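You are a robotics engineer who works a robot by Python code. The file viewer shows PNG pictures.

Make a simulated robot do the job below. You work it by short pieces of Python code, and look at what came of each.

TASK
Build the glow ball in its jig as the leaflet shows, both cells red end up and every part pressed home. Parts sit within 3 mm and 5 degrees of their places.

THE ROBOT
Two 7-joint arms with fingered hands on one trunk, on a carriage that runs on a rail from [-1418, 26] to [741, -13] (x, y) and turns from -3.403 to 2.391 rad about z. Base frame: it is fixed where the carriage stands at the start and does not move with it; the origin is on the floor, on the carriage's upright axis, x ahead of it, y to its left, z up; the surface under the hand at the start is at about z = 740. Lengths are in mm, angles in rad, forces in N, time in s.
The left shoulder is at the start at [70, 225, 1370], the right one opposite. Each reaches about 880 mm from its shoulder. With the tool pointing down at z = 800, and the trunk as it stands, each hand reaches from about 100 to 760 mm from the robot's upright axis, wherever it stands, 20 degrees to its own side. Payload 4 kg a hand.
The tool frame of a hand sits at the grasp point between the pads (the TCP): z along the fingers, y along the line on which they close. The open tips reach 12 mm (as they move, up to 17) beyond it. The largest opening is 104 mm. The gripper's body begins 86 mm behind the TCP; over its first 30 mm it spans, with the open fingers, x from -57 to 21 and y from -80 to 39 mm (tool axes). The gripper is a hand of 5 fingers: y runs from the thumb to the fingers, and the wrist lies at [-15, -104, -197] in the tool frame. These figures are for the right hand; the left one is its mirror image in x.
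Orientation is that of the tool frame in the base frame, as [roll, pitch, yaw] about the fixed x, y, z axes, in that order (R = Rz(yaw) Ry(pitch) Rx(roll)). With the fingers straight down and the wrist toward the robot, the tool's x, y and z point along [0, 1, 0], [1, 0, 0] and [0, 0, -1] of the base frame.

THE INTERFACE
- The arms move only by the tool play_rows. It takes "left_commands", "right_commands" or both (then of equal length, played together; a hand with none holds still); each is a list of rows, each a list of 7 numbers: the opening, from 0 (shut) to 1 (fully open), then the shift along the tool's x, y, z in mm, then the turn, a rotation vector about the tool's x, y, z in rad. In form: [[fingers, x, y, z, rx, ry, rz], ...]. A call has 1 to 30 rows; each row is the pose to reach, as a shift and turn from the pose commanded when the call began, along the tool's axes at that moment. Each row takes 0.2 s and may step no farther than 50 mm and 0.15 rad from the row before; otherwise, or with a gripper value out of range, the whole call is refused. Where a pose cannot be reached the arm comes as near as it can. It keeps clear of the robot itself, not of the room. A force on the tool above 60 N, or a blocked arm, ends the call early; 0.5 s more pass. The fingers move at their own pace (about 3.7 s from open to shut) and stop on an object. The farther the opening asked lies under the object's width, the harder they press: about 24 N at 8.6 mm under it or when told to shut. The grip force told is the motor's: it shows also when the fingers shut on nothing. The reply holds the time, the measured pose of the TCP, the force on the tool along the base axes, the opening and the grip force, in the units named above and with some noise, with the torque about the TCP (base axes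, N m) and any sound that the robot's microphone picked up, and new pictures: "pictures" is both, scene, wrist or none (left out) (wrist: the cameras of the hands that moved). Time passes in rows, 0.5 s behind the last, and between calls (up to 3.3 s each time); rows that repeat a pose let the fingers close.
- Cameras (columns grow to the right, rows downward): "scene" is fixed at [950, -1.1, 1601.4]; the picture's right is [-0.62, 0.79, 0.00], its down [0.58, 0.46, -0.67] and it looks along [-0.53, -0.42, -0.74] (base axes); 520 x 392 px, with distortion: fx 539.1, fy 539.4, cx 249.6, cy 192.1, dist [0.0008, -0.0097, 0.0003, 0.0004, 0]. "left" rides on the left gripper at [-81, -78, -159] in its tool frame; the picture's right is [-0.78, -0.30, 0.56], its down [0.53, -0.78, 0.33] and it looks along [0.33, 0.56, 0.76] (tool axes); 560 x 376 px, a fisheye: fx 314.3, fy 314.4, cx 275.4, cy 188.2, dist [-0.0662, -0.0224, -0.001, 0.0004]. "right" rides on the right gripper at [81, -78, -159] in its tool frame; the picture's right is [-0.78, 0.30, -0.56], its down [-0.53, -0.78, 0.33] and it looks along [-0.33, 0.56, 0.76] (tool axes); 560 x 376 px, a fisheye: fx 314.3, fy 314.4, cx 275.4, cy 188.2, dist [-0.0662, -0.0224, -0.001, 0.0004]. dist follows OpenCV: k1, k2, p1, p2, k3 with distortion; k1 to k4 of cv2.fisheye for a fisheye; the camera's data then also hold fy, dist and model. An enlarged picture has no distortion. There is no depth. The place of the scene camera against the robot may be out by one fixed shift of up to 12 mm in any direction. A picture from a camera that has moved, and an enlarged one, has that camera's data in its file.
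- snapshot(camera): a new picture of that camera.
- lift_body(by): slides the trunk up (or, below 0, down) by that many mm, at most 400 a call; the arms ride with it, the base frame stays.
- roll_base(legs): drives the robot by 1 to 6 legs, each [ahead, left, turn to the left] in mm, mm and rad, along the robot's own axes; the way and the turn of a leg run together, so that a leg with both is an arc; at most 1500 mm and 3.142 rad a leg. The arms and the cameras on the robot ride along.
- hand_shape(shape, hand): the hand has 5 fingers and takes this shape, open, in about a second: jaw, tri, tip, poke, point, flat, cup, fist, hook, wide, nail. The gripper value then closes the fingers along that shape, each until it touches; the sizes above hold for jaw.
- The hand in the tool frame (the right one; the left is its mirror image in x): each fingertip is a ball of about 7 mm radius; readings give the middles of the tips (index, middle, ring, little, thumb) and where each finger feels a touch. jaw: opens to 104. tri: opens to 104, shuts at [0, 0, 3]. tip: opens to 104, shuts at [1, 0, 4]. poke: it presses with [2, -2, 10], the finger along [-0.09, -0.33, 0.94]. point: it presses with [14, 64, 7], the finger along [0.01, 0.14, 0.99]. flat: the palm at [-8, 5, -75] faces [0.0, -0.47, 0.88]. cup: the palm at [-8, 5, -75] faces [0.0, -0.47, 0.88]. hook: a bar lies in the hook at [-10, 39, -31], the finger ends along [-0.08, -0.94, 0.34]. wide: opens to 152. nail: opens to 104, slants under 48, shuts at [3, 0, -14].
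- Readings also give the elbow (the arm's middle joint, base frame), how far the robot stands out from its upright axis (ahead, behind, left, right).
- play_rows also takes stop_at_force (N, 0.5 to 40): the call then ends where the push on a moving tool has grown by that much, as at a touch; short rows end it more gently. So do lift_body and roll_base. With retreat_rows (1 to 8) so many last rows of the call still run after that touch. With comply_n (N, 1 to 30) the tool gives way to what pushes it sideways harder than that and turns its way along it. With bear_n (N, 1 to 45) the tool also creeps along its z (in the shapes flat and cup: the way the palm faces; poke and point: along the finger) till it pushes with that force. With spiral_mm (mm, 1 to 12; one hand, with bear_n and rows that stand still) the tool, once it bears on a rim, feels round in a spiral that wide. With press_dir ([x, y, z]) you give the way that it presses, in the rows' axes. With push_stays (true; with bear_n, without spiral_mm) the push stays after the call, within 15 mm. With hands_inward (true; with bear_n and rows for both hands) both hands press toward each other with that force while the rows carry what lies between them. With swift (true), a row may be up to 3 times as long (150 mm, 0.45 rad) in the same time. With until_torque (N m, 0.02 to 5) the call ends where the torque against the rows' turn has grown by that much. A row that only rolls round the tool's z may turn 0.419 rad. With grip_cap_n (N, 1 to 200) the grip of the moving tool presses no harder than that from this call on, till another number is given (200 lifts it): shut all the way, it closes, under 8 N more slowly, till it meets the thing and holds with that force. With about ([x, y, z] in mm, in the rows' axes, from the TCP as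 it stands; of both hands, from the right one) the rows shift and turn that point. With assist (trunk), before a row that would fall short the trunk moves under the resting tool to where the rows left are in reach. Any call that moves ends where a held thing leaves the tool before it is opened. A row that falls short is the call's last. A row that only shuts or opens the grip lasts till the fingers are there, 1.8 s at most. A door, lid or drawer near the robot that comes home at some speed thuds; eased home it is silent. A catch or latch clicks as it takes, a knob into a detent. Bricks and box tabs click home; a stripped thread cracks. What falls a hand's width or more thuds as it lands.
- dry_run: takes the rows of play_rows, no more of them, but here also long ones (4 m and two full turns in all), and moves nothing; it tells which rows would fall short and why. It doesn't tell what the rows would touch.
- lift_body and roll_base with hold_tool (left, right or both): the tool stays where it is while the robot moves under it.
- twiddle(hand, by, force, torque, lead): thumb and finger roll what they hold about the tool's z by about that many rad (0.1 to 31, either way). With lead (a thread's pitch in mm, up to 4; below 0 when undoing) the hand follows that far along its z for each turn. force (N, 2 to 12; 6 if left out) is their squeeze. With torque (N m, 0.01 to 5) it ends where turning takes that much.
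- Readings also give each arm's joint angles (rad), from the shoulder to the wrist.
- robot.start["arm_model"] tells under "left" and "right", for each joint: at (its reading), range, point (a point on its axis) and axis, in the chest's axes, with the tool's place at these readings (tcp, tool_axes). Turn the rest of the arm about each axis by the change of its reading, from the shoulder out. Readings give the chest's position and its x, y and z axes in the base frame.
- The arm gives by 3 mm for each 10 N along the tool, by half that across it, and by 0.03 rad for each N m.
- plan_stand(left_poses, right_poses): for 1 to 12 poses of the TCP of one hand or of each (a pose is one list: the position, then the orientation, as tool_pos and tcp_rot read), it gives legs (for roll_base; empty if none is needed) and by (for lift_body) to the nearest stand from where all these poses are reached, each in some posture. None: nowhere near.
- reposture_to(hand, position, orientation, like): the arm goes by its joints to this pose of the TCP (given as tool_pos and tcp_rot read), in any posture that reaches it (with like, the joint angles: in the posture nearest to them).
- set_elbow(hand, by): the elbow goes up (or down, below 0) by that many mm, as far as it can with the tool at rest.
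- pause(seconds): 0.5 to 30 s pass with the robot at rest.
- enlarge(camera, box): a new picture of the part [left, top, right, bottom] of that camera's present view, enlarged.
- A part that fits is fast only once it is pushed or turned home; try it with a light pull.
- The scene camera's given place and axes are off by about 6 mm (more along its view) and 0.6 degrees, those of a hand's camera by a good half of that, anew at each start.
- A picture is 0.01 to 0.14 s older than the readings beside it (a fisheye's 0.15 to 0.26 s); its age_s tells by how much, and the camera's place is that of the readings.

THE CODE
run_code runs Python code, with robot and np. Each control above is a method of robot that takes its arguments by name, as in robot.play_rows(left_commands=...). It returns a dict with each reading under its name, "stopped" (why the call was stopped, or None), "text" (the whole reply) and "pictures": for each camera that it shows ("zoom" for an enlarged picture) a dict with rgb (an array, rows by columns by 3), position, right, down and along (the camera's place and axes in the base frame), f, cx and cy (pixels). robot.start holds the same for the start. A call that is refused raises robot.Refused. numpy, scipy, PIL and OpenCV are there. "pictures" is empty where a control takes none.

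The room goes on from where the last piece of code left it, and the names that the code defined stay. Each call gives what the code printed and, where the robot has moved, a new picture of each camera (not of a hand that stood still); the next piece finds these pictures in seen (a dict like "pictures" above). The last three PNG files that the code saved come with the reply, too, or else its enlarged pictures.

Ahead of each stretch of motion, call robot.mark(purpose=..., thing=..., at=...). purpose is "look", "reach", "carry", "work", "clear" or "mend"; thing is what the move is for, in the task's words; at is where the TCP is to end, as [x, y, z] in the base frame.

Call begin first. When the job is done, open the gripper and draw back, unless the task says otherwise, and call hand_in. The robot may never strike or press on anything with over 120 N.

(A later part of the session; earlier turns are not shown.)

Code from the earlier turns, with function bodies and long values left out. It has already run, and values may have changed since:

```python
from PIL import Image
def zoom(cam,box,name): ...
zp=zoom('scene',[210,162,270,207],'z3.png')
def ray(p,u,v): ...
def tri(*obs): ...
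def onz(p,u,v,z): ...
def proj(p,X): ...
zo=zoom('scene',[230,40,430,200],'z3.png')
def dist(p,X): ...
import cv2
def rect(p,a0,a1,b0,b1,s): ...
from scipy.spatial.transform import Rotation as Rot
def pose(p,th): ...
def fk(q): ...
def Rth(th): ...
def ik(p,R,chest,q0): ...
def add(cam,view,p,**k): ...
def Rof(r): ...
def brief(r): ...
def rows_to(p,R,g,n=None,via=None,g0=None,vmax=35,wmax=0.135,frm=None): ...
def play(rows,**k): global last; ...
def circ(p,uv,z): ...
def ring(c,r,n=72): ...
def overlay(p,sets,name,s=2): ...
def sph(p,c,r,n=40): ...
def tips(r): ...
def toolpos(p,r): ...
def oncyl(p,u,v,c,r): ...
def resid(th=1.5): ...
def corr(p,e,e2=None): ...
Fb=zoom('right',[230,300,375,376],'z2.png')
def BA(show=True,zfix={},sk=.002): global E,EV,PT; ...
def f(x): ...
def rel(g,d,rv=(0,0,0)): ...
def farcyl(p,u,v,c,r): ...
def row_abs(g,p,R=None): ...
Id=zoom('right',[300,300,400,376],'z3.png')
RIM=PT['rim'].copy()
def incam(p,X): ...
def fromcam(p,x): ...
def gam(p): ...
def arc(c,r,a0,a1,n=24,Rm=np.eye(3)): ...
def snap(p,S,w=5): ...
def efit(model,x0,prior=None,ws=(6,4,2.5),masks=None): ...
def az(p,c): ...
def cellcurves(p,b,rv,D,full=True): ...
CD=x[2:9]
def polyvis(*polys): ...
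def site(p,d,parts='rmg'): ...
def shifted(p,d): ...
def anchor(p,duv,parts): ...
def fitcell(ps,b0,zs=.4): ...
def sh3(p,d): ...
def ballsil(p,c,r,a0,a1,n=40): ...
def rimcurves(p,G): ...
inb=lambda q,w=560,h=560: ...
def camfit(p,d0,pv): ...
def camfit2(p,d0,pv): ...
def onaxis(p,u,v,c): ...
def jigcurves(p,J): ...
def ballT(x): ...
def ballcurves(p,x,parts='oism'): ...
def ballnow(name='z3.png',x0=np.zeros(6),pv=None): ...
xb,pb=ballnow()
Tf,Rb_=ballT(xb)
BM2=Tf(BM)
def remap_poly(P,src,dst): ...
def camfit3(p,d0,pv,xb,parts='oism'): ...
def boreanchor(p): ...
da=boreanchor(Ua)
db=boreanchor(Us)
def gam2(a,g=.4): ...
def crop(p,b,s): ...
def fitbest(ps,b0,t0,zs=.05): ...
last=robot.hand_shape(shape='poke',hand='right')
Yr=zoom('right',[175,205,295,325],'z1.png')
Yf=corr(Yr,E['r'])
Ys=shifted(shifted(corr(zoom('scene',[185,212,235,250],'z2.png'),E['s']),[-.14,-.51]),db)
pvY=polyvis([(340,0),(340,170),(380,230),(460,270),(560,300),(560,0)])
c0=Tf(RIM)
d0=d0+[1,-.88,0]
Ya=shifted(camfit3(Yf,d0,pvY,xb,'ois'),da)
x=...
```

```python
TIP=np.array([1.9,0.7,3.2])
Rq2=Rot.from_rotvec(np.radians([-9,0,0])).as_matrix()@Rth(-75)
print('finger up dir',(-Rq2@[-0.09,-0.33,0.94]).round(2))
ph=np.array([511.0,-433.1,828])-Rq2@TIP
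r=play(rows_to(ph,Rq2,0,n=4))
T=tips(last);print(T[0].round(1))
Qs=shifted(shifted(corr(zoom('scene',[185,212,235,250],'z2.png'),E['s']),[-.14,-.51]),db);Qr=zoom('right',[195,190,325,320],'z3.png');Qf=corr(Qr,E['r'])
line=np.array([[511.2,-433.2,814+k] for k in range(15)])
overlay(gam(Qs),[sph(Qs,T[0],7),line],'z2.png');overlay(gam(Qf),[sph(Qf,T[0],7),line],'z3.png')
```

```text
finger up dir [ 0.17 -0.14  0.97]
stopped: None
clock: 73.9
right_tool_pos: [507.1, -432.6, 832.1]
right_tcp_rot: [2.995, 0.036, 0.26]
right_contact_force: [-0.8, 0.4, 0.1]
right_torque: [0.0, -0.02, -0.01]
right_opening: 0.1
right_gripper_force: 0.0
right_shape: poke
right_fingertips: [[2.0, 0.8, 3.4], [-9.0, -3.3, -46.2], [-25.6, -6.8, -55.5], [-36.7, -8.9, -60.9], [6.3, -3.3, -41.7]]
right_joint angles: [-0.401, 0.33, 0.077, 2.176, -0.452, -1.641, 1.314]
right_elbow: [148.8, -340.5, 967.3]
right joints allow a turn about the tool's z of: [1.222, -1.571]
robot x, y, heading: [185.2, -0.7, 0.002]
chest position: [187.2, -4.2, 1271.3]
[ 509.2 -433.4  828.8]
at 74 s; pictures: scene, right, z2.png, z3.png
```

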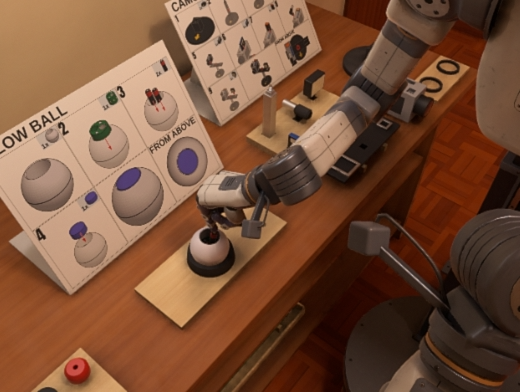

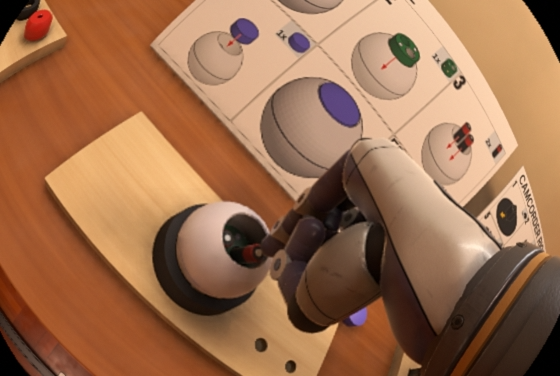

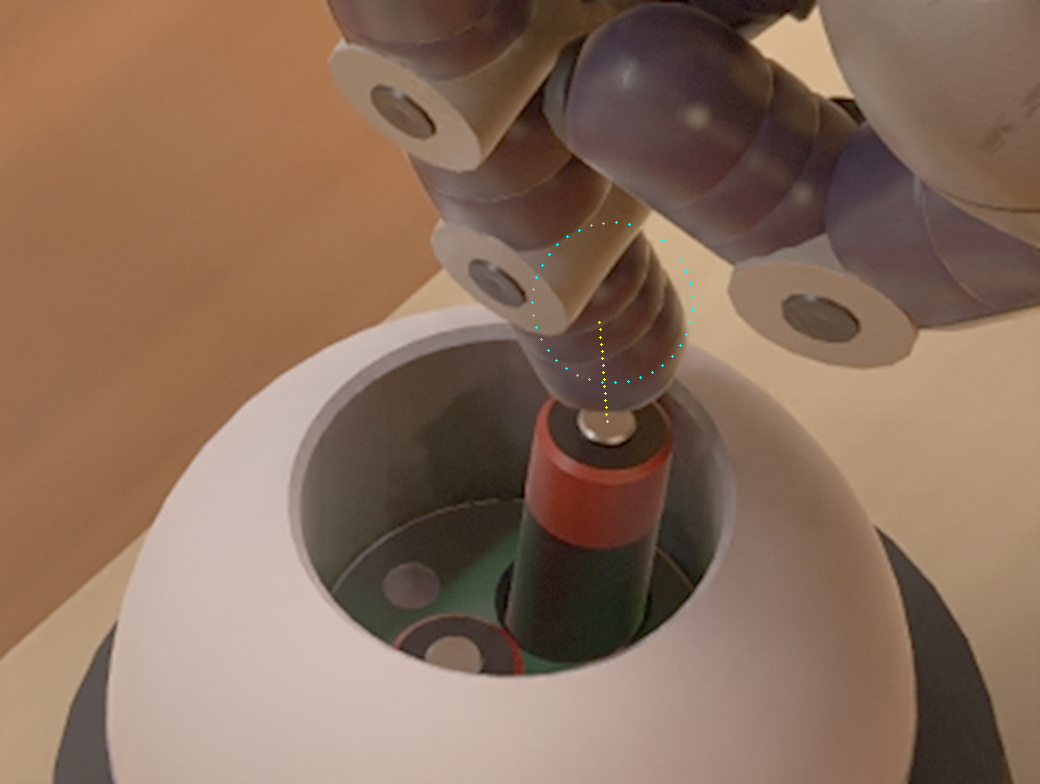

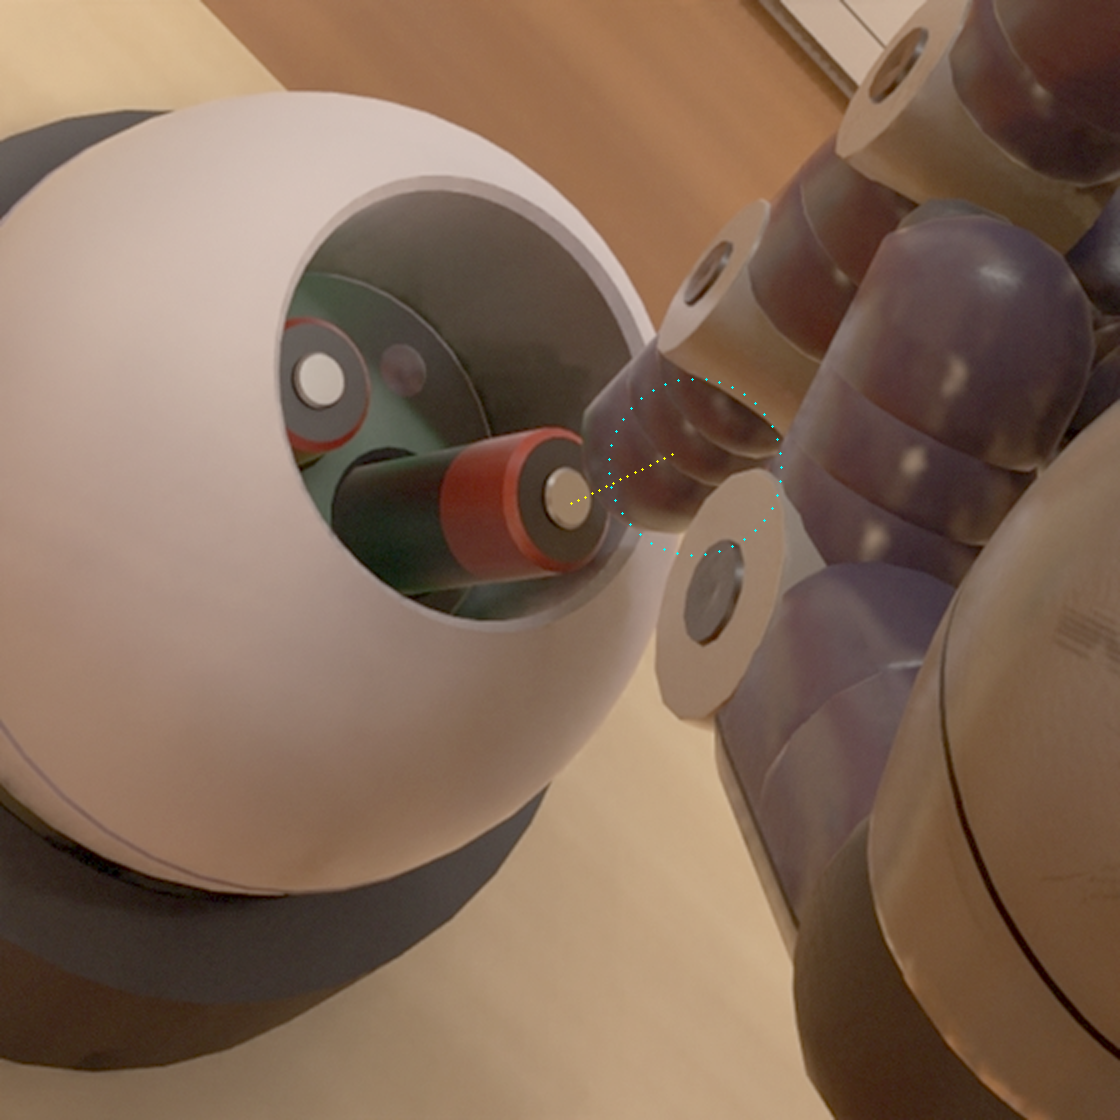

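```python
pQ=np.array(last['right_tool_pos'])
rows=[rel(0,[dx,dy,-z]) for dx,dy,z in [(0.4,0,2),(0.6,0,4),(1.5,-.1,5.2),(2.7,-.3,6.2),(3.8,-.5,7.2),(4.3,-.7,9),(4.5,-.8,12),(4.6,-.9,15),(4.7,-1,17.5),(4.7,-1,19)]]
r=play(rows,stop_at_force=6)
print(np.array(last['right_tool_pos'])-pQ)
if r['stopped'] is None:
    r=play([rel(0,[0,0.1*z,-z]) for z in (1.5,3,4.5,6,7.5)],stop_at_force=15)
    print(np.array(last['right_tool_pos'])-pQ)
Qs=shifted(corr(zoom('scene',[172,210,252,270],'z2.png'),E['s']),[-.14,-.51]);Qr=zoom('right',[195,190,325,320],'z3.png')
overlay(gam(Qs),ballcurves(Qs,xb),'z2.png')
print(tips(last)[0])
```

```text
stopped: None
clock: 76.2
right_tool_pos: [512.6, -434.1, 816.3]
right_tcp_rot: [2.991, 0.034, 0.26]
right_contact_force: [0.6, -0.6, 4.4]
right_torque: [-0.02, -0.02, -0.03]
right_opening: 0.1
right_gripper_force: 0.2
right_shape: poke
right_fingertips: [[1.9, -0.2, 3.3], [-9.2, -4.2, -46.6], [-25.6, -6.8, -55.5], [-36.7, -8.9, -60.9], [6.3, -3.3, -41.7]]
right_touch: [[5.2, 3.3, 10.3], -, -, -, -]
right_joint angles: [-0.391, 0.321, 0.068, 2.119, -0.466, -1.593, 1.335]
right_elbow: [151.9, -335.5, 966.2]
right joints allow a turn about the tool's z of: [1.396, -1.745]
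robot x, y, heading: [185.2, -0.7, 0.002]
chest position: [186.9, -3.9, 1271.4]
[  5.5  -1.5 -15.8]
stopped: None
clock: 77.5
right_tool_pos: [513.4, -432.8, 810.8]
right_tcp_rot: [2.986, 0.029, 0.259]
right_contact_force: [1.4, -0.2, 8.5]
right_torque: [-0.08, -0.07, -0.01]
right_opening: 0.1
right_gripper_force: 0.1
right_shape: poke
right_fingertips: [[2.3, 0.8, 3.2], [-9.2, -4.2, -46.6], [-25.6, -6.8, -55.5], [-36.7, -8.9, -60.9], [6.3, -3.3, -41.7]]
right_touch: [[5.8, 4.1, 11.4], -, -, -, -]
right_joint angles: [-0.394, 0.33, 0.054, 2.107, -0.468, -1.585, 1.361]
right_elbow: [149.2, -339.6, 965.7]
right joints allow a turn about the tool's z of: [1.396, -1.745]
robot x, y, heading: [185.2, -0.7, 0.002]
chest position: [188.3, -2.6, 1272.4]
heard: snap
[  6.3  -0.2 -21.3]
[ 515.86663886 -433.47706757  807.69721541]
at 78 s; pictures: scene, right, z3.png, z2.png
```

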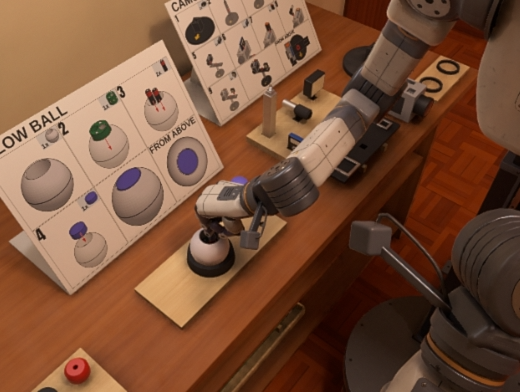

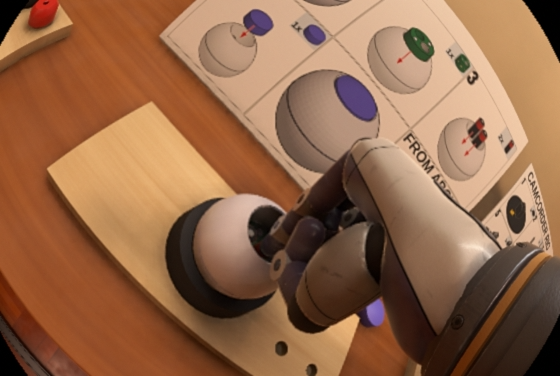

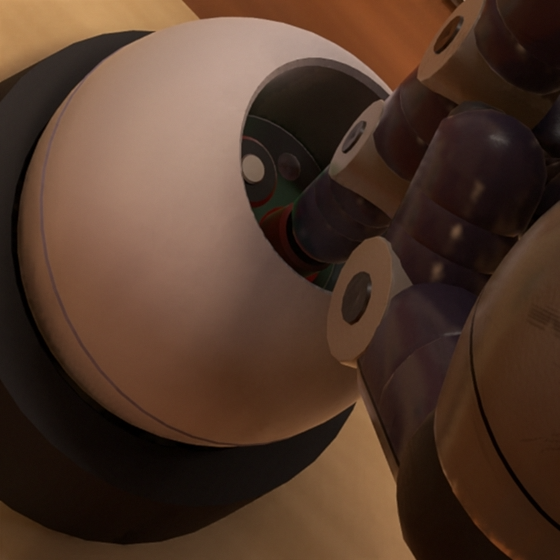

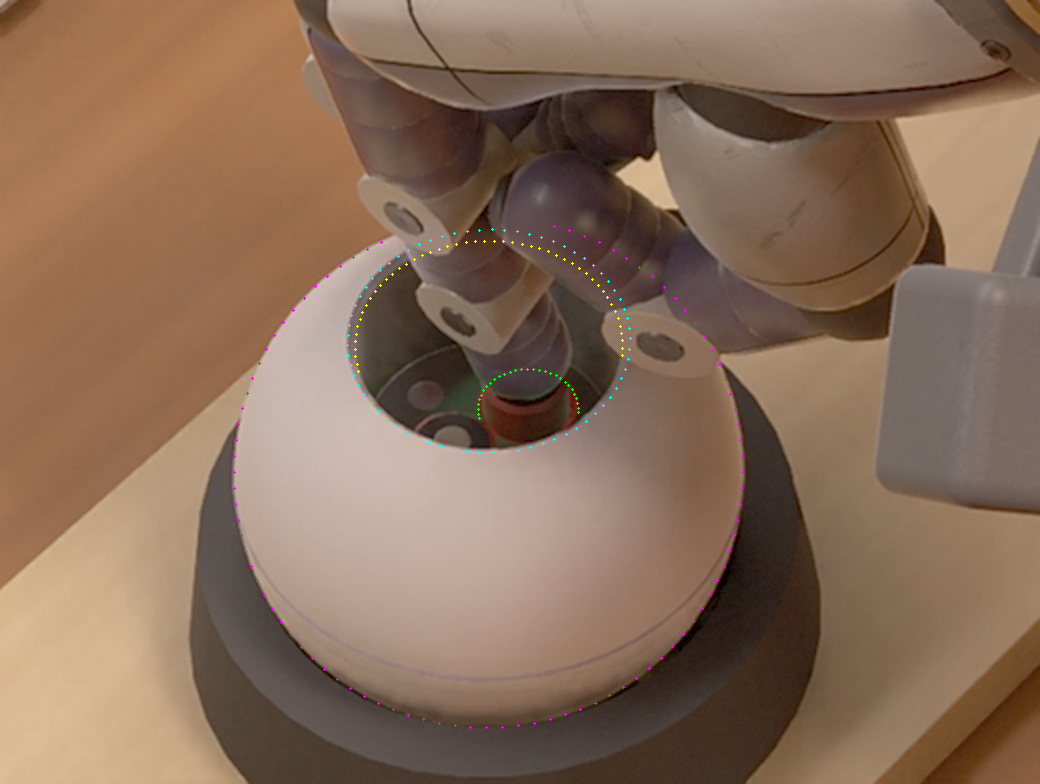

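```python
zoc=corr(zo,E['s'])
pb_=onz(zoc,111,232,758);print('post foot',pb_.round(),'top',onaxis(zoc,111,116,pb_))
print('board corners',onz(zoc,54,238,758).round(),onz(zoc,219,329,758).round(),'foot',onz(zoc,55,249,739.7).round(),onz(zoc,219,339,739.7).round())
print('cassette',onz(zoc,155,262,758).round(),onz(zoc,218,297,758).round(),onaxis(zoc,157,233,onz(zoc,155,262,758)))
def capcurves(p,b,rv,H,r=18.0):
    Rm=Rot.from_rotvec([rv[0],rv[1],0]).as_matrix();u=Rm[:,2];a=az(p,b);b=np.asarray(b,float)
    return [arc(b+H*u,r,a-180,a+180,60,Rm),arc(b+.8*u,r,a-85,a+85,30,Rm)]
zpc=corr(zp,E['s']);Idc=corr(Id,E['r'],EV['I']);Fbc=corr(Fb,E['r'],EV['F'])
xc,e,n=efit(lambda x:[(p,S) for p in (zpc,Idc,Fbc) for S in capcurves(p,[x[0],x[1],739.7],(0,0),x[2],x[3])],[343.2,-513.5,14.7,18.1],ws=(4,3,2));print(xc.round(2),e,n)
overlay(gam(Idc),capcurves(Idc,[xc[0],xc[1],739.7],(0,0),xc[2],xc[3]),'z1.png')
```

```text
post foot [ 185. -554.  758.] top [ 187.54 -556.9   892.08]
board corners [ 225. -590.  758.] [ 227. -402.  758.] foot [ 221. -593.  740.] [ 222. -404.  740.]
cassette [ 193. -497.  758.] [ 194. -426.  758.] [ 192.69 -497.08  793.67]
[ 343.39 -513.55   14.87   18.27] 0.54 248
at 78 s; pictures: z1.png
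```

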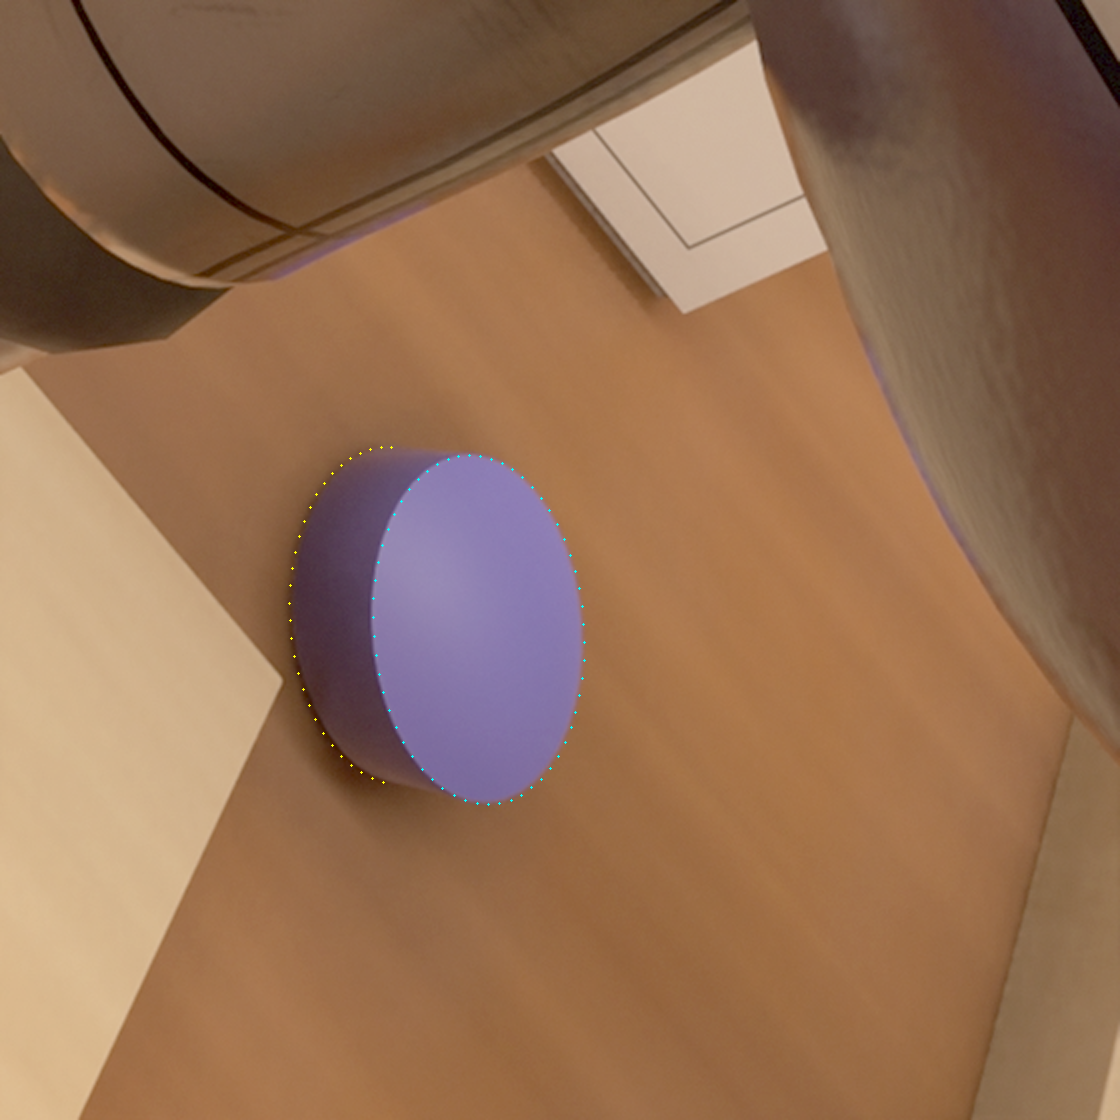

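```python
robot.mark(purpose='clear',thing='second cell',at=[480,-450,850])
pc=np.array([511.8,-432.85,805.6]);Rc=Rth(-65)
rvT=Rot.from_matrix(Rq2.T@Rth(-70)).as_rotvec()
W=[([513,-433,810],0),([514,-433,819],0),([514,-433.5,832],.1),([511,-435,843],.35),([502,-439,849],.65),([489,-446,851],.9),([480,-450,850],1)]
r=play([[0,*(Rq2.T@(np.array(p)-pc)),*(rvT*s)] for p,s in W])
CAP=np.array([343.4,-513.55,739.7])
robot.mark(purpose='reach',thing='purple cap',at=[343.4,-513.5,755])
last=robot.hand_shape(shape='tri',hand='right');print(last['right_tool_pos'],last['right_tcp_rot'])
Zr=zoom('right',[140,160,270,290],'z1.png');Image.fromarray(cv2.resize(gam(Zr)['rgb'],None,fx=2,fy=2)).save('z1.png')
xb2,pb=ballnow(x0=xb)
```

```text
stopped: None
clock: 79.4
right_tool_pos: [481.1, -450.3, 850.1]
right_tcp_rot: [-3.138, -0.003, 0.345]
right_contact_force: [1.1, 0.3, 0.1]
right_torque: [0.03, 0.01, 0.01]
right_opening: 0.1
right_gripper_force: 0.0
right_shape: poke
right_fingertips: [[1.9, -0.2, 3.5], [-9.2, -4.2, -46.6], [-25.6, -6.8, -55.5], [-36.7, -8.9, -60.9], [6.3, -3.3, -41.7]]
right_joint angles: [-0.531, 0.386, 0.297, 2.288, -0.117, -1.581, 1.196]
right_elbow: [113.7, -361.1, 990.1]
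right joints allow a turn about the tool's z of: [1.222, -4.712]
robot x, y, heading: [185.2, -0.7, 0.002]
chest position: [188.0, -2.5, 1270.3]
[480.9, -450.5, 850.2] [-3.14, -0.004, 0.342]
ball [-0.02 -0.81 -0.  ] [-1.92 -1.65 -0.  ] 0.24 196
at 82 s; pictures: scene, right, z1.png, z3.png
```

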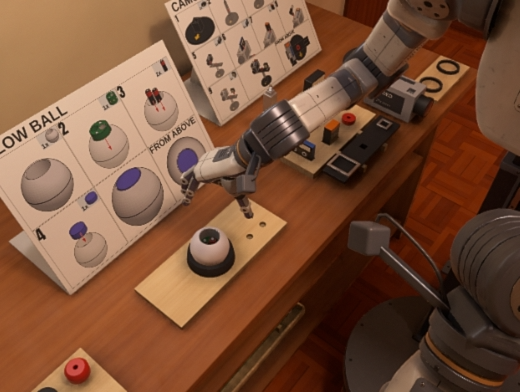

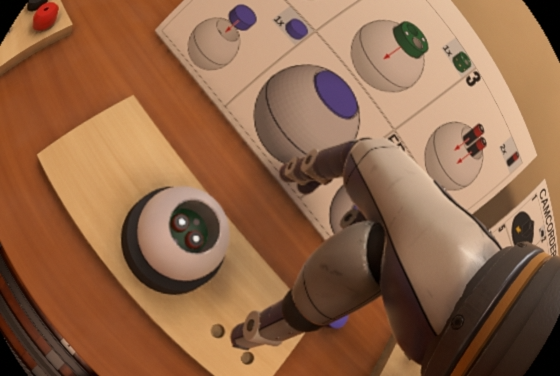

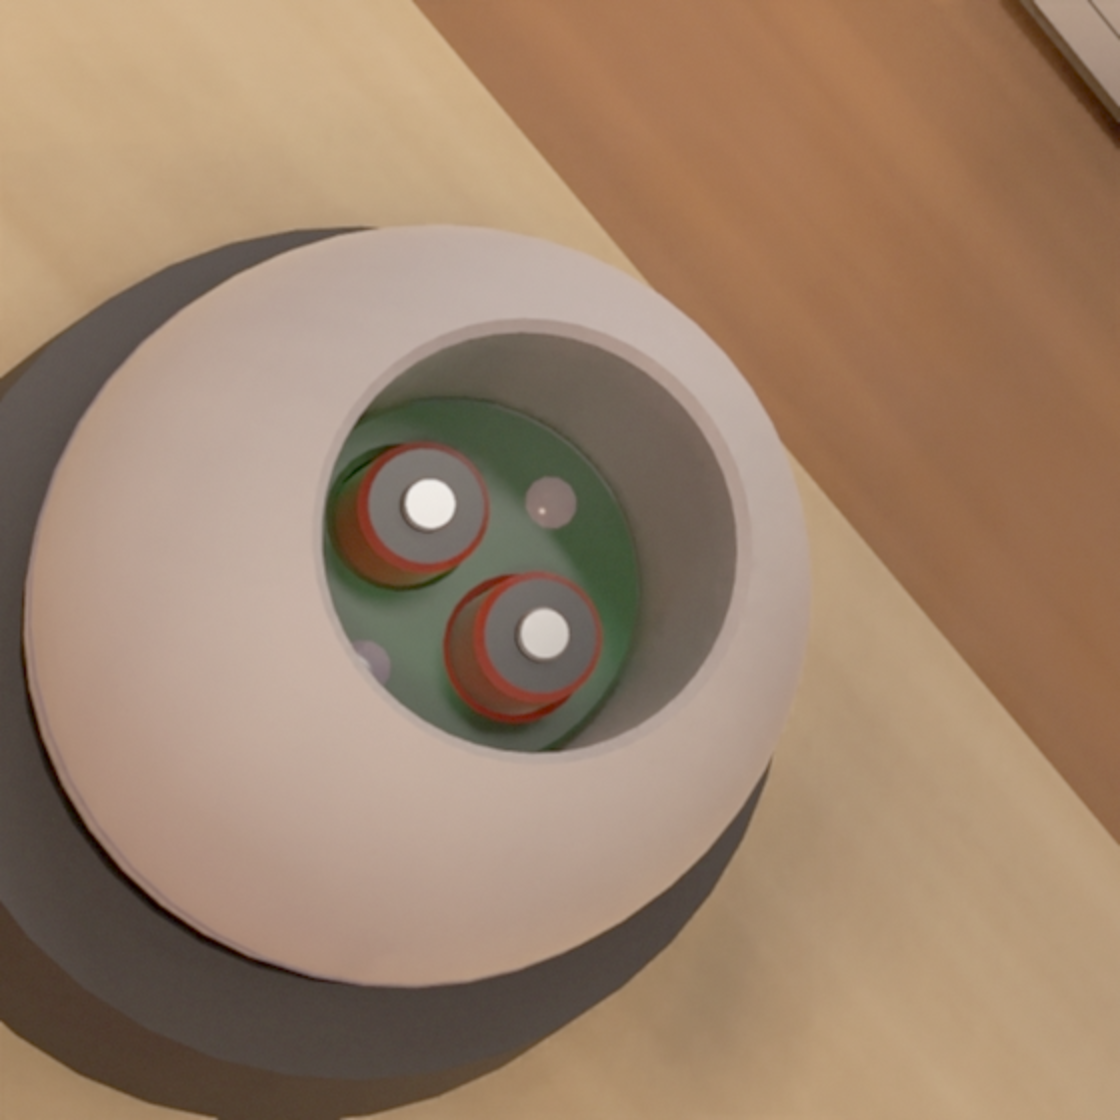

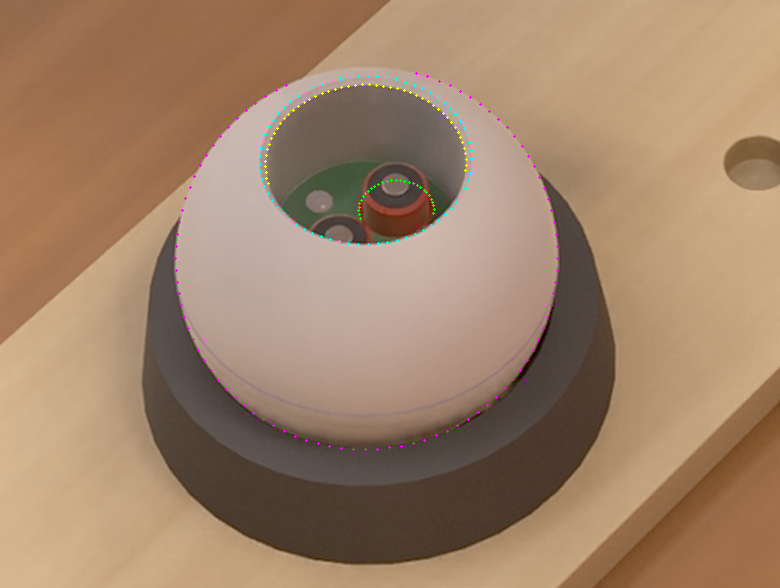

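```python
Zf=corr(Zr,E['r']);Tf,Rb_=ballT(xb2);c0=Tf(RIM)
c,rr,e=circ(Zf,[(262,159),(157,270),(375,275),(270,381)],c0[2]);Za=camfit3(Zf,c0-c,lambda q:True,xb2,'ois')
for n_,a,b in(('green',(215,251.5),(339/1.5,235/1.5)),('metal',(272,316.5),(395/1.5,184/1.5)),('led',(275.5,251),(319/1.5,201/1.5))):
    X=tri((Za,*a),(pb,*b));print(n_,X,'in ball frame',(Rb_.T@(X[0]-c0)).round(1))
```

```text
cam [-0.54 -0.03 -0.4 ] (0.25, 209)
green (array([ 531.8, -434.1,  800.3]), [0.1, 0.1]) in ball frame [  7.7   0.  -15.7]
metal (array([ 515.8, -434.3,  799.4]), [0.1, 0.1]) in ball frame [ -8.3  -0.2 -16.1]
led (array([ 524.1, -446.5,  792.6]), [0.1, 0.1]) in ball frame [ -0.2 -12.1 -23.6]
at 82 s; pictures: none, as the robot has not moved
```

```python
pg=np.r_[CAP[:2],755.3]-Rc@[-0.4,-0.2,0]
rows=rows_to(pg,Rc,0.48,n=13,via=[[360,-506,850],pg+[0,0,55]])
print(robot.dry_run(right_commands=rows)['text'])
r=play(rows)
last=robot.pause(seconds=0.5);print(last['right_tool_pos'],pg)
Cr=zoom('right',[215,180,335,300],'z1.png');Cf=corr(Cr,E['r']);Cs=corr(zoom('scene',[205,155,275,208],'z2.png'),E['s'])
T=tips(last);print(T.round(1))
for p,n in((Cf,'z1.png'),(Cs,'z2.png')): overlay(gam(p),capcurves(p,CAP,(0,0),14.9,18.2)+[np.vstack([sph(p,T[i],7) for i in(0,1,4)])],n,1.6)
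```

```text
every row is in reach
right fingertips at the last pose, as now bent (base frame): [[377.0, -562.0, 752.0], [361.0, -571.0, 751.0], [319.0, -518.0, 810.0], [308.0, -521.0, 816.0], [318.0, -460.0, 754.0]]
stopped: None
clock: 86.8
right_tool_pos: [343.7, -514.0, 754.9]
right_tcp_rot: [-3.138, 0.0, 0.44]
right_contact_force: [1.2, -0.3, 0.6]
right_torque: [-0.02, -0.01, 0.02]
right_opening: 49.5
right_gripper_force: 0.0
right_shape: tri
right_fingertips: [[8.4, 31.7, 4.5], [-8.5, 32.9, 3.8], [-25.6, -6.8, -55.5], [-37.6, -9.2, -62.2], [-0.2, -33.2, 2.3]]
right_joint angles: [-0.948, 0.269, 0.49, 2.054, -0.03, -0.89, 1.136]
right_elbow: [2.6, -326.5, 1068.2]
right joints allow a turn about the tool's z of: [4.363, -0.524]
robot x, y, heading: [185.2, -0.7, 0.002]
chest position: [187.7, -3.7, 1271.7]
[343.6, -514.0, 754.9] [ 343.84704677 -513.56221425  755.3       ]
[[ 364.7 -539.1  750.3]
 [ 349.9 -547.4  751. ]
 [ 317.6 -518.9  810.4]
 [ 305.8 -521.9  817.1]
 [ 329.3 -484.   752.7]]
at 87 s; pictures: scene, right, z1.png, z2.png
```

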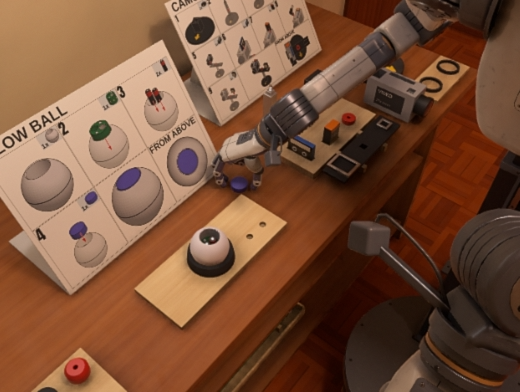

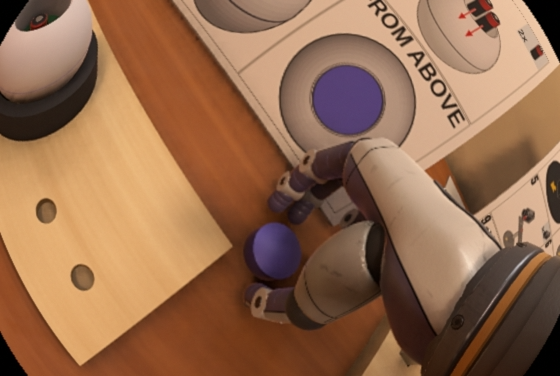

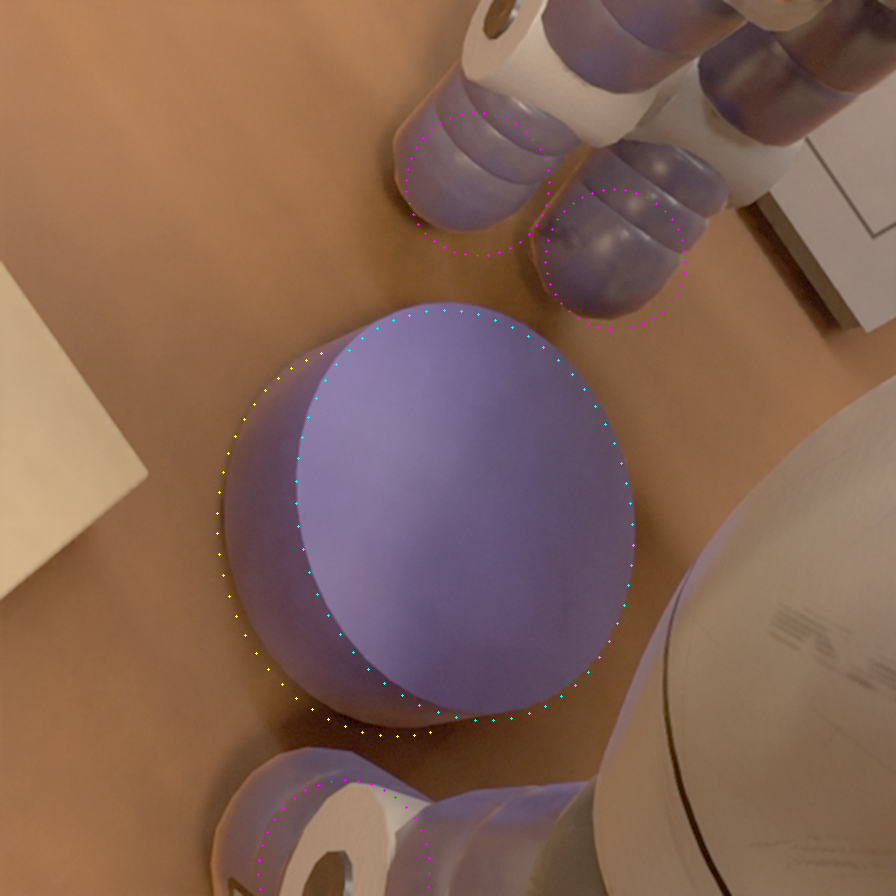

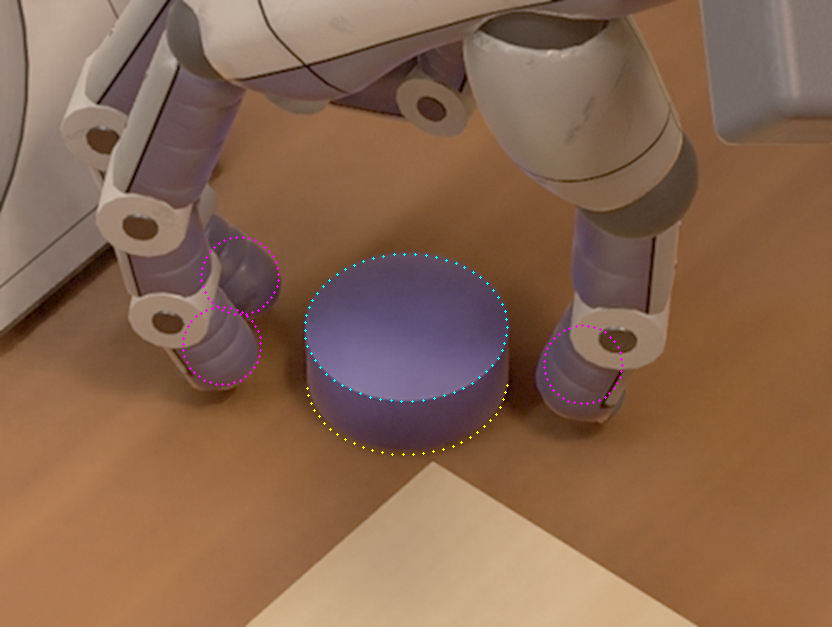

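```python
r=play([[0,0,0,0.8,0,0,0]]*4,grip_cap_n=12)
Cr2=zoom('right',[215,180,335,300],'z3.png');rC2=last
tc=r.get('right_touch')
if tc and all(tc[i] is not None for i in (0,1,4)):
    cap_t=np.array([-0.4,-0.3,r['right_tool_pos'][2]-739.7]);print(cap_t)
    Ri=Rot.from_rotvec(np.radians([-1.5,-1.3,0])).as_matrix()@Rth(-60)
    ph=c0+[0,0,7]-Ri@cap_t
    robot.mark(purpose='carry',thing='purple cap',at=(ph-[0,0,10]).tolist())
    p0=np.array(last['right_tool_pos'])
    rows=rows_to(ph,Ri,0,via=[p0+[0,0,100],ph+[-55,-24,40],ph+[0,0,32]],vmax=28)
    r=play(rows)
    last=robot.pause(seconds=0.5);print(last['right_tool_pos'],ph)
    Dr2=zoom('right',[195,170,335,310],'z1.png');Df2=corr(Dr2,E['r']);Ds=shifted(corr(zoom('scene',[172,210,252,270],'z2.png'),E['s']),[-.14,-.51])
    b0=np.array(last['right_tool_pos'])+Rof(last)@cap_t;print(b0,c0)
    for p,n in((Df2,'z1.png'),(Ds,'z2.png')): overlay(gam(p),capcurves(p,b0,np.radians([-1.5,-1.3]),14.9,18.2)+ballcurves(p,xb2,'os'),n)
```

```text
stopped: None
clock: 89.7
right_tool_pos: [345.2, -513.8, 753.9]
right_tcp_rot: [-3.138, 0.0, 0.44]
right_contact_force: [0.2, 1.2, 1.3]
right_mean force: [-0.1, -0.08, 0.18]
right_torque: [0.02, 0.02, 0.01]
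right_opening: 28.8
right_gripper_force: 11.0
right_shape: tri
right_fingertips: [[8.0, 19.7, 3.5], [-8.9, 21.6, 4.2], [-24.7, -6.0, -64.4], [-36.9, -6.8, -69.4], [-0.1, -23.3, 2.8]]
right_touch: [[6.2, 15.5, 3.9], [-7.0, 16.7, 4.5], -, -, [-1.6, -18.4, 3.2]]
right_joint angles: [-0.946, 0.269, 0.489, 2.051, -0.033, -0.888, 1.136]
right_elbow: [2.6, -326.5, 1068.2]
right joints allow a turn about the tool's z of: [4.363, -0.524]
robot x, y, heading: [185.2, -0.7, 0.002]
chest position: [187.6, -3.6, 1271.7]
[-0.4 -0.3 14.2]
stopped: None
clock: 93.1
right_tool_pos: [522.9, -431.2, 837.8]
right_tcp_rot: [3.114, -0.006, 0.525]
right_contact_force: [-1.2, -0.8, -0.1]
right_torque: [-0.05, -0.01, 0.0]
right_opening: 28.4
right_gripper_force: 12.1
right_shape: tri
right_fingertips: [[9.7, 18.8, 3.6], [-7.9, 21.6, 3.9], [-25.0, -4.1, -65.9], [-37.5, -6.6, -70.1], [1.2, -22.9, 2.9]]
right_touch: [[5.4, 15.3, 4.0], [-7.2, 16.8, 3.8], -, -, [0.1, -17.4, 3.7]]
right_joint angles: [-0.468, 0.445, 0.178, 2.217, -0.133, -1.475, 1.154]
right_elbow: [135.8, -378.3, 989.3]
right joints allow a turn about the tool's z of: [1.396, -1.396]
robot x, y, heading: [185.2, -0.7, 0.002]
chest position: [186.4, -2.8, 1270.1]
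[522.8, -431.3, 837.8] [ 523.80803156 -433.28489834  836.95080951]
[ 522.59825266 -431.52303619  823.59438305] [ 523.63389026 -433.5969394   815.74650365]
at 94 s; pictures: scene, right, z3.png, z1.png, z2.png
```

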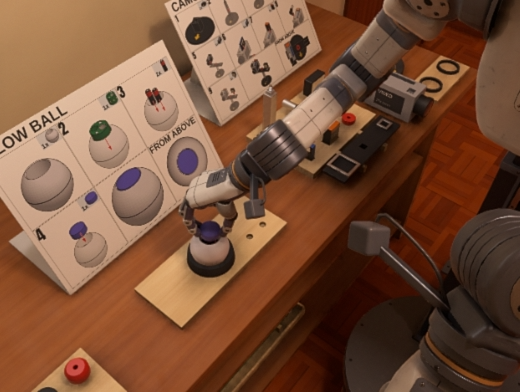

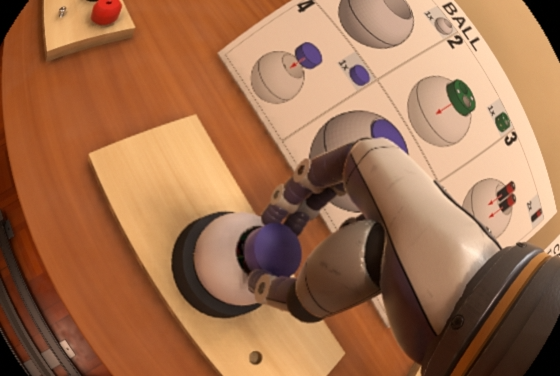

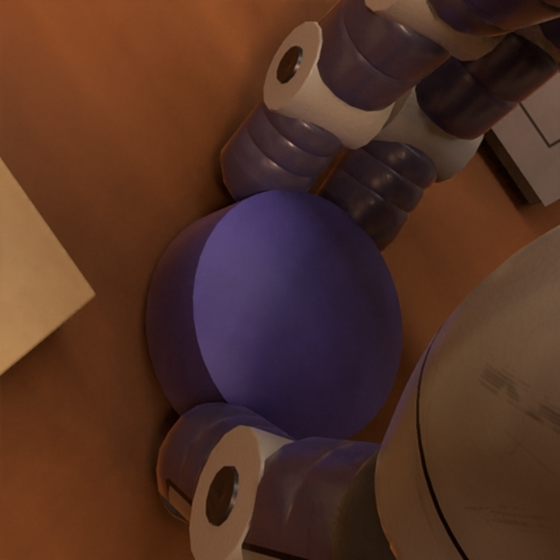

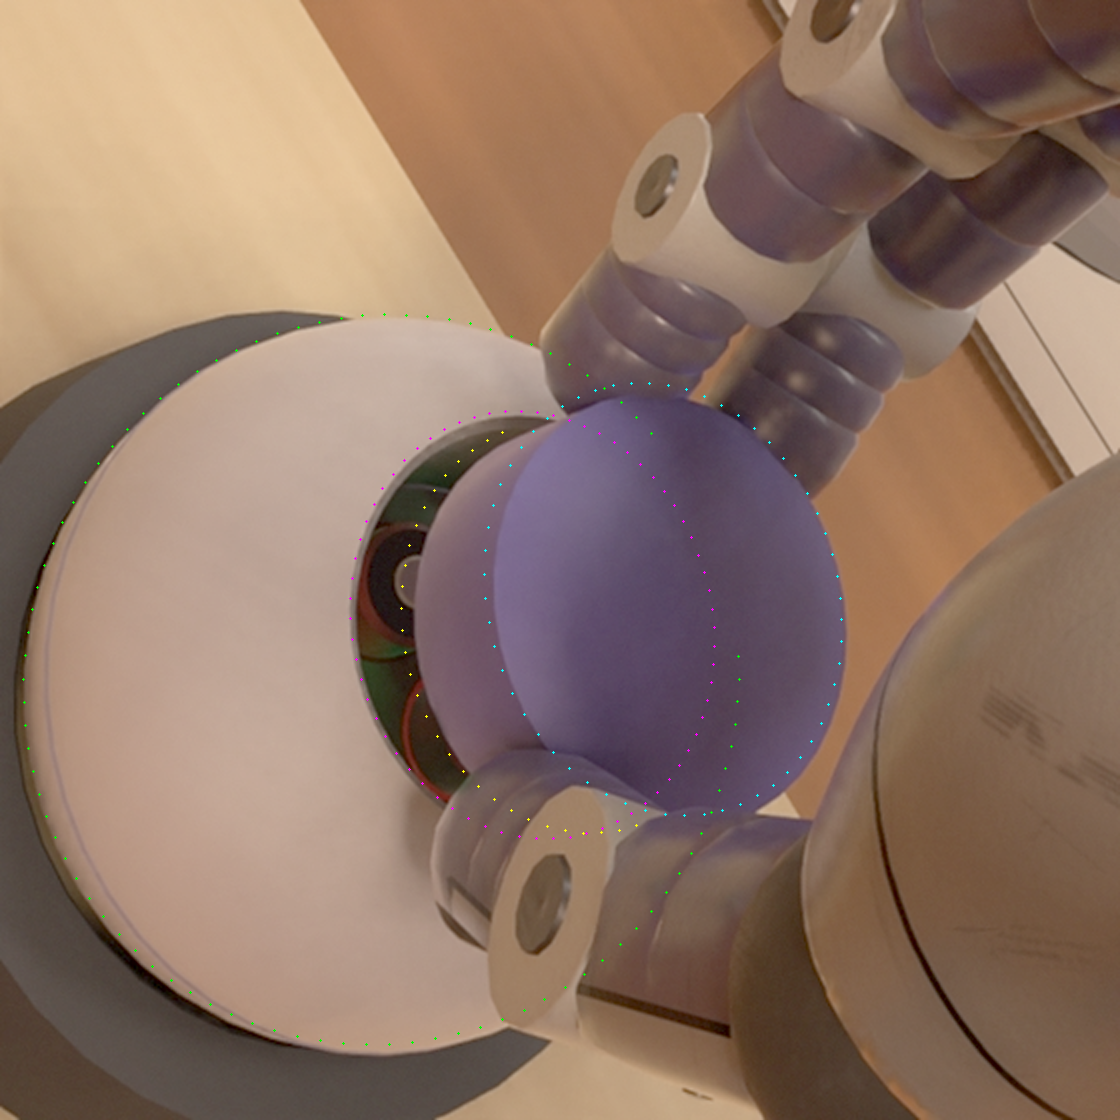

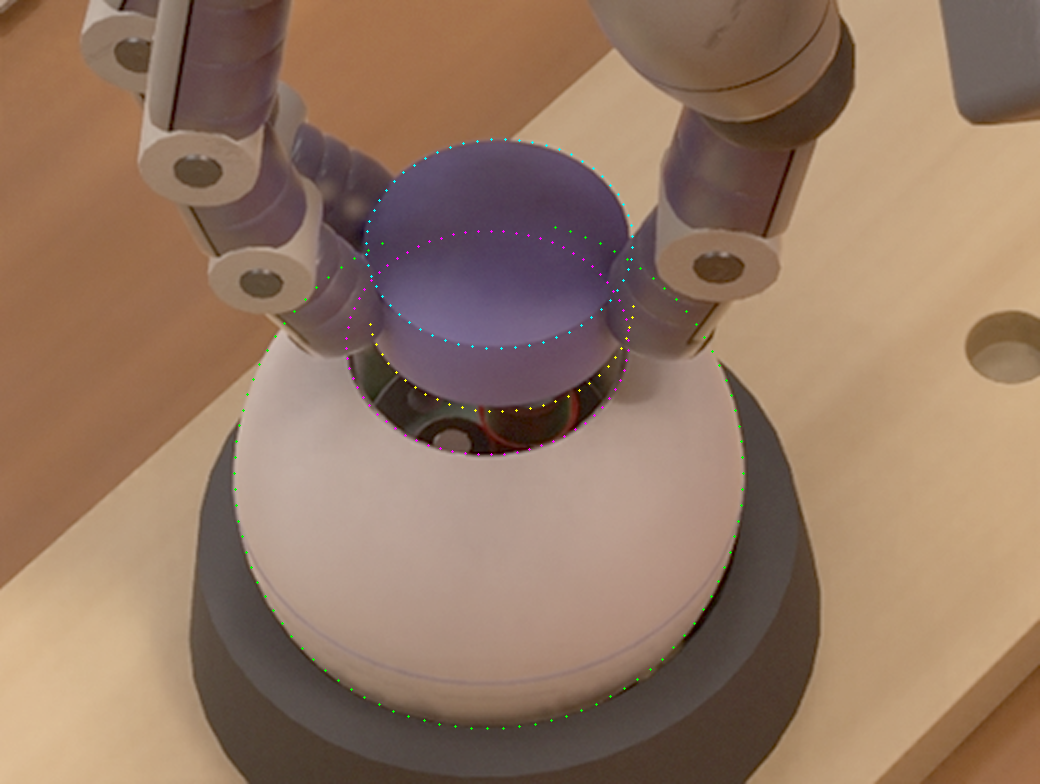

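```python
def capc(p,b,rv,D):
    H,r,hb=D;Rm=Rot.from_rotvec([rv[0],rv[1],0]).as_matrix();u=Rm[:,2];a=az(p,b);b=np.asarray(b,float)
    return [arc(b+H*u,r,a-180,a+180,70,Rm),arc(b+hb*u,r,a-75,a+75,30,Rm)]
x,e,n=efit(lambda x:[(Cf,S) for S in capc(Cf,[x[0],x[1],739.7],(0,0),[14.9,x[2],x[3]])],[343.7,-513.9,18.1,1.6],ws=(5,3,2));print(x.round(2),e,n);KD=[14.9,x[2],x[3]]
thD=[(212,430),(228,390),(265,368),(310,385),(340,400),(405,402),(560,220),(560,560),(240,520)];fiD=[(265,175),(300,60),(400,0),(560,0),(460,200),(410,255),(345,203),(283,212)]
capP=[(203,300),(225,235),(310,192),(400,225),(428,320),(385,410),(235,395)]
Da=camfit3(Df2,[.4,0,0],polyvis(thD,fiD,capP),xb2,'os');Da['vis']=polyvis(thD)
Ds['vis']=polyvis([(300,135),(315,112),(340,60),(400,60),(360,185),(305,175)],[(100,120),(165,110),(195,150),(192,175),(150,185)])
res=[]
for ps in([Da],[Ds],[Da,Ds]):
    x,e,n=efit(lambda x:[(p,S) for p in ps for S in capc(p,x[:3],x[3:],KD)],[*b0,-.026,-.023],prior=lambda x:[(x[2]-b0[2])/.5]*4,ws=(6,4,2));print(x[:3].round(2),np.degrees(x[3:]).round(2),e,n)
xK=x;print(c0.round(2))
overlay(gam(Da),capc(Da,x[:3],x[3:],KD)+ballcurves(Da,xb2,'os'),'z1.png',1.5);overlay(gam(Ds),capc(Ds,x[:3],x[3:],KD),'z2.png',1.5)
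```

```text
[ 343.82 -514.14   18.31    1.99] 0.22 98
cam [ 0.42 -1.04 -1.93] (0.27, 84)
[ 522.09 -432.44  821.46] [-0.61 -2.5 ] 0.23 76
[ 523.09 -431.65  823.57] [-0.73 -2.73] 0.12 79
[ 522.19 -432.25  821.86] [-0.54 -2.7 ] 0.51 154
[ 523.63 -433.6   815.75]
at 94 s; pictures: z1.png, z2.png
```

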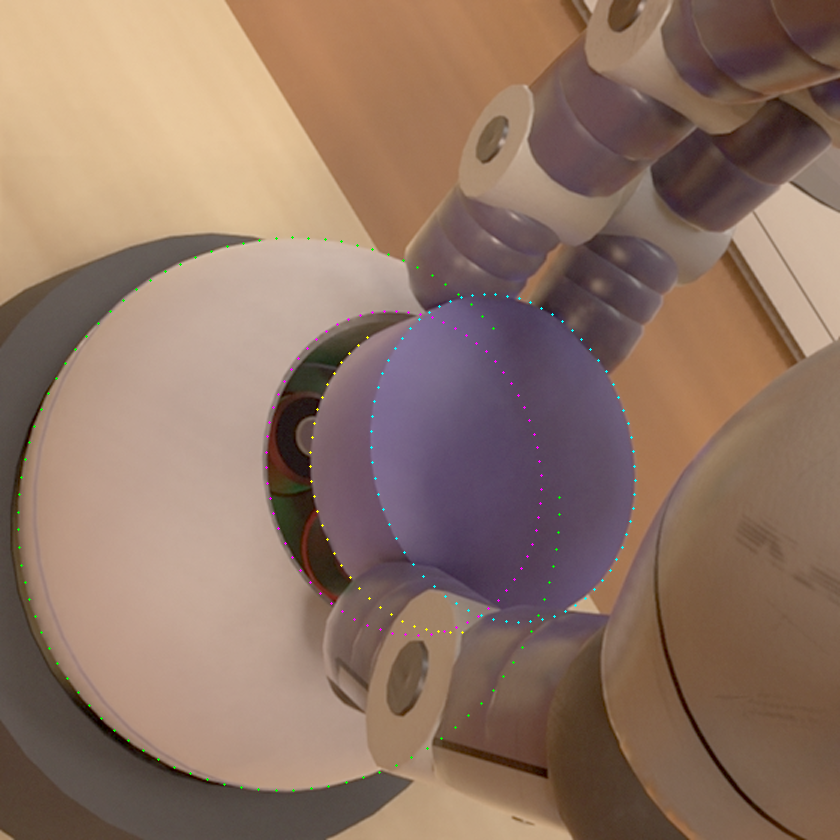

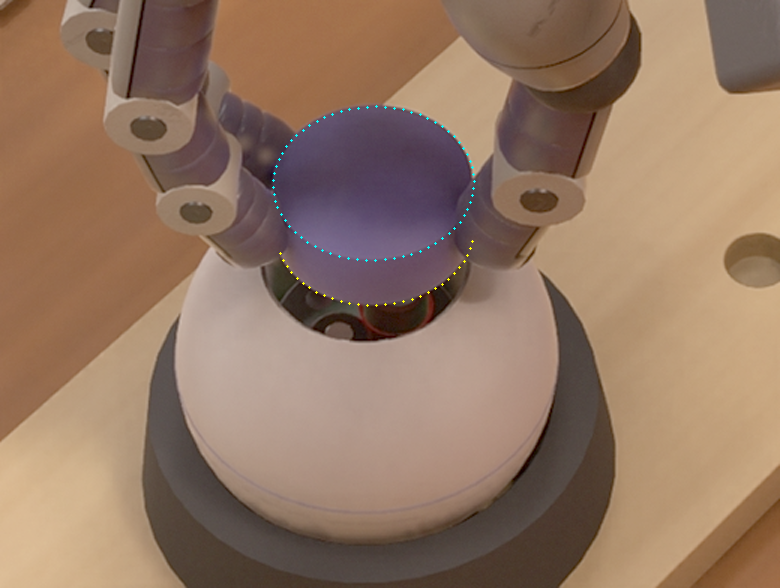

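```python
rv=np.radians([-0.6,1.4,0]);d=np.array([1.55,-1.55,0])+np.cross(rv,[0,0,14.2]);pD=np.array(last['right_tool_pos'])
rows=[rel(0,d*s+[0,0,-z],rv*s) for s,z in ((.6,1.5),(1,3.5),(1,5.5),(1,7),(1,8.5),(1,9.7),(1,10.7))]
r=play(rows,stop_at_force=4);dp=np.array(last['right_tool_pos'])-pD;print(dp)
Ds=shifted(corr(zoom('scene',[172,210,252,270],'z2.png'),E['s']),[-.14,-.51]);Dr2=zoom('right',[195,170,335,310],'z1.png')
overlay(gam(Ds),capc(Ds,xK[:3]+[1.55,-1.55,dp[2]],np.radians([-1.2,-1.3]),KD)[:1]+ballcurves(Ds,xb2,'os'),'z2.png')
```

```text
stopped: None
clock: 95.3
right_tool_pos: [525.3, -434.7, 827.5]
right_tcp_rot: [3.106, 0.023, 0.524]
right_contact_force: [0.8, -0.5, 2.8]
right_torque: [-0.06, 0.0, 0.01]
right_opening: 28.4
right_gripper_force: 11.7
right_shape: tri
right_fingertips: [[9.7, 18.8, 3.6], [-7.9, 21.6, 3.9], [-25.0, -4.1, -65.9], [-37.5, -6.6, -70.1], [1.2, -22.9, 2.9]]
right_touch: [[5.9, 14.6, 3.6], [-6.1, 17.3, 6.4], -, -, [0.7, -18.5, 3.6]]
right_joint angles: [-0.447, 0.443, 0.152, 2.178, -0.162, -1.477, 1.152]
right_elbow: [142.0, -376.6, 987.2]
right joints allow a turn about the tool's z of: [1.396, -1.396]
robot x, y, heading: [185.2, -0.7, 0.002]
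chest position: [186.4, -2.8, 1270.1]
[  2.5  -3.4 -10.3]
at 95 s; pictures: scene, right, z1.png, z2.png
```

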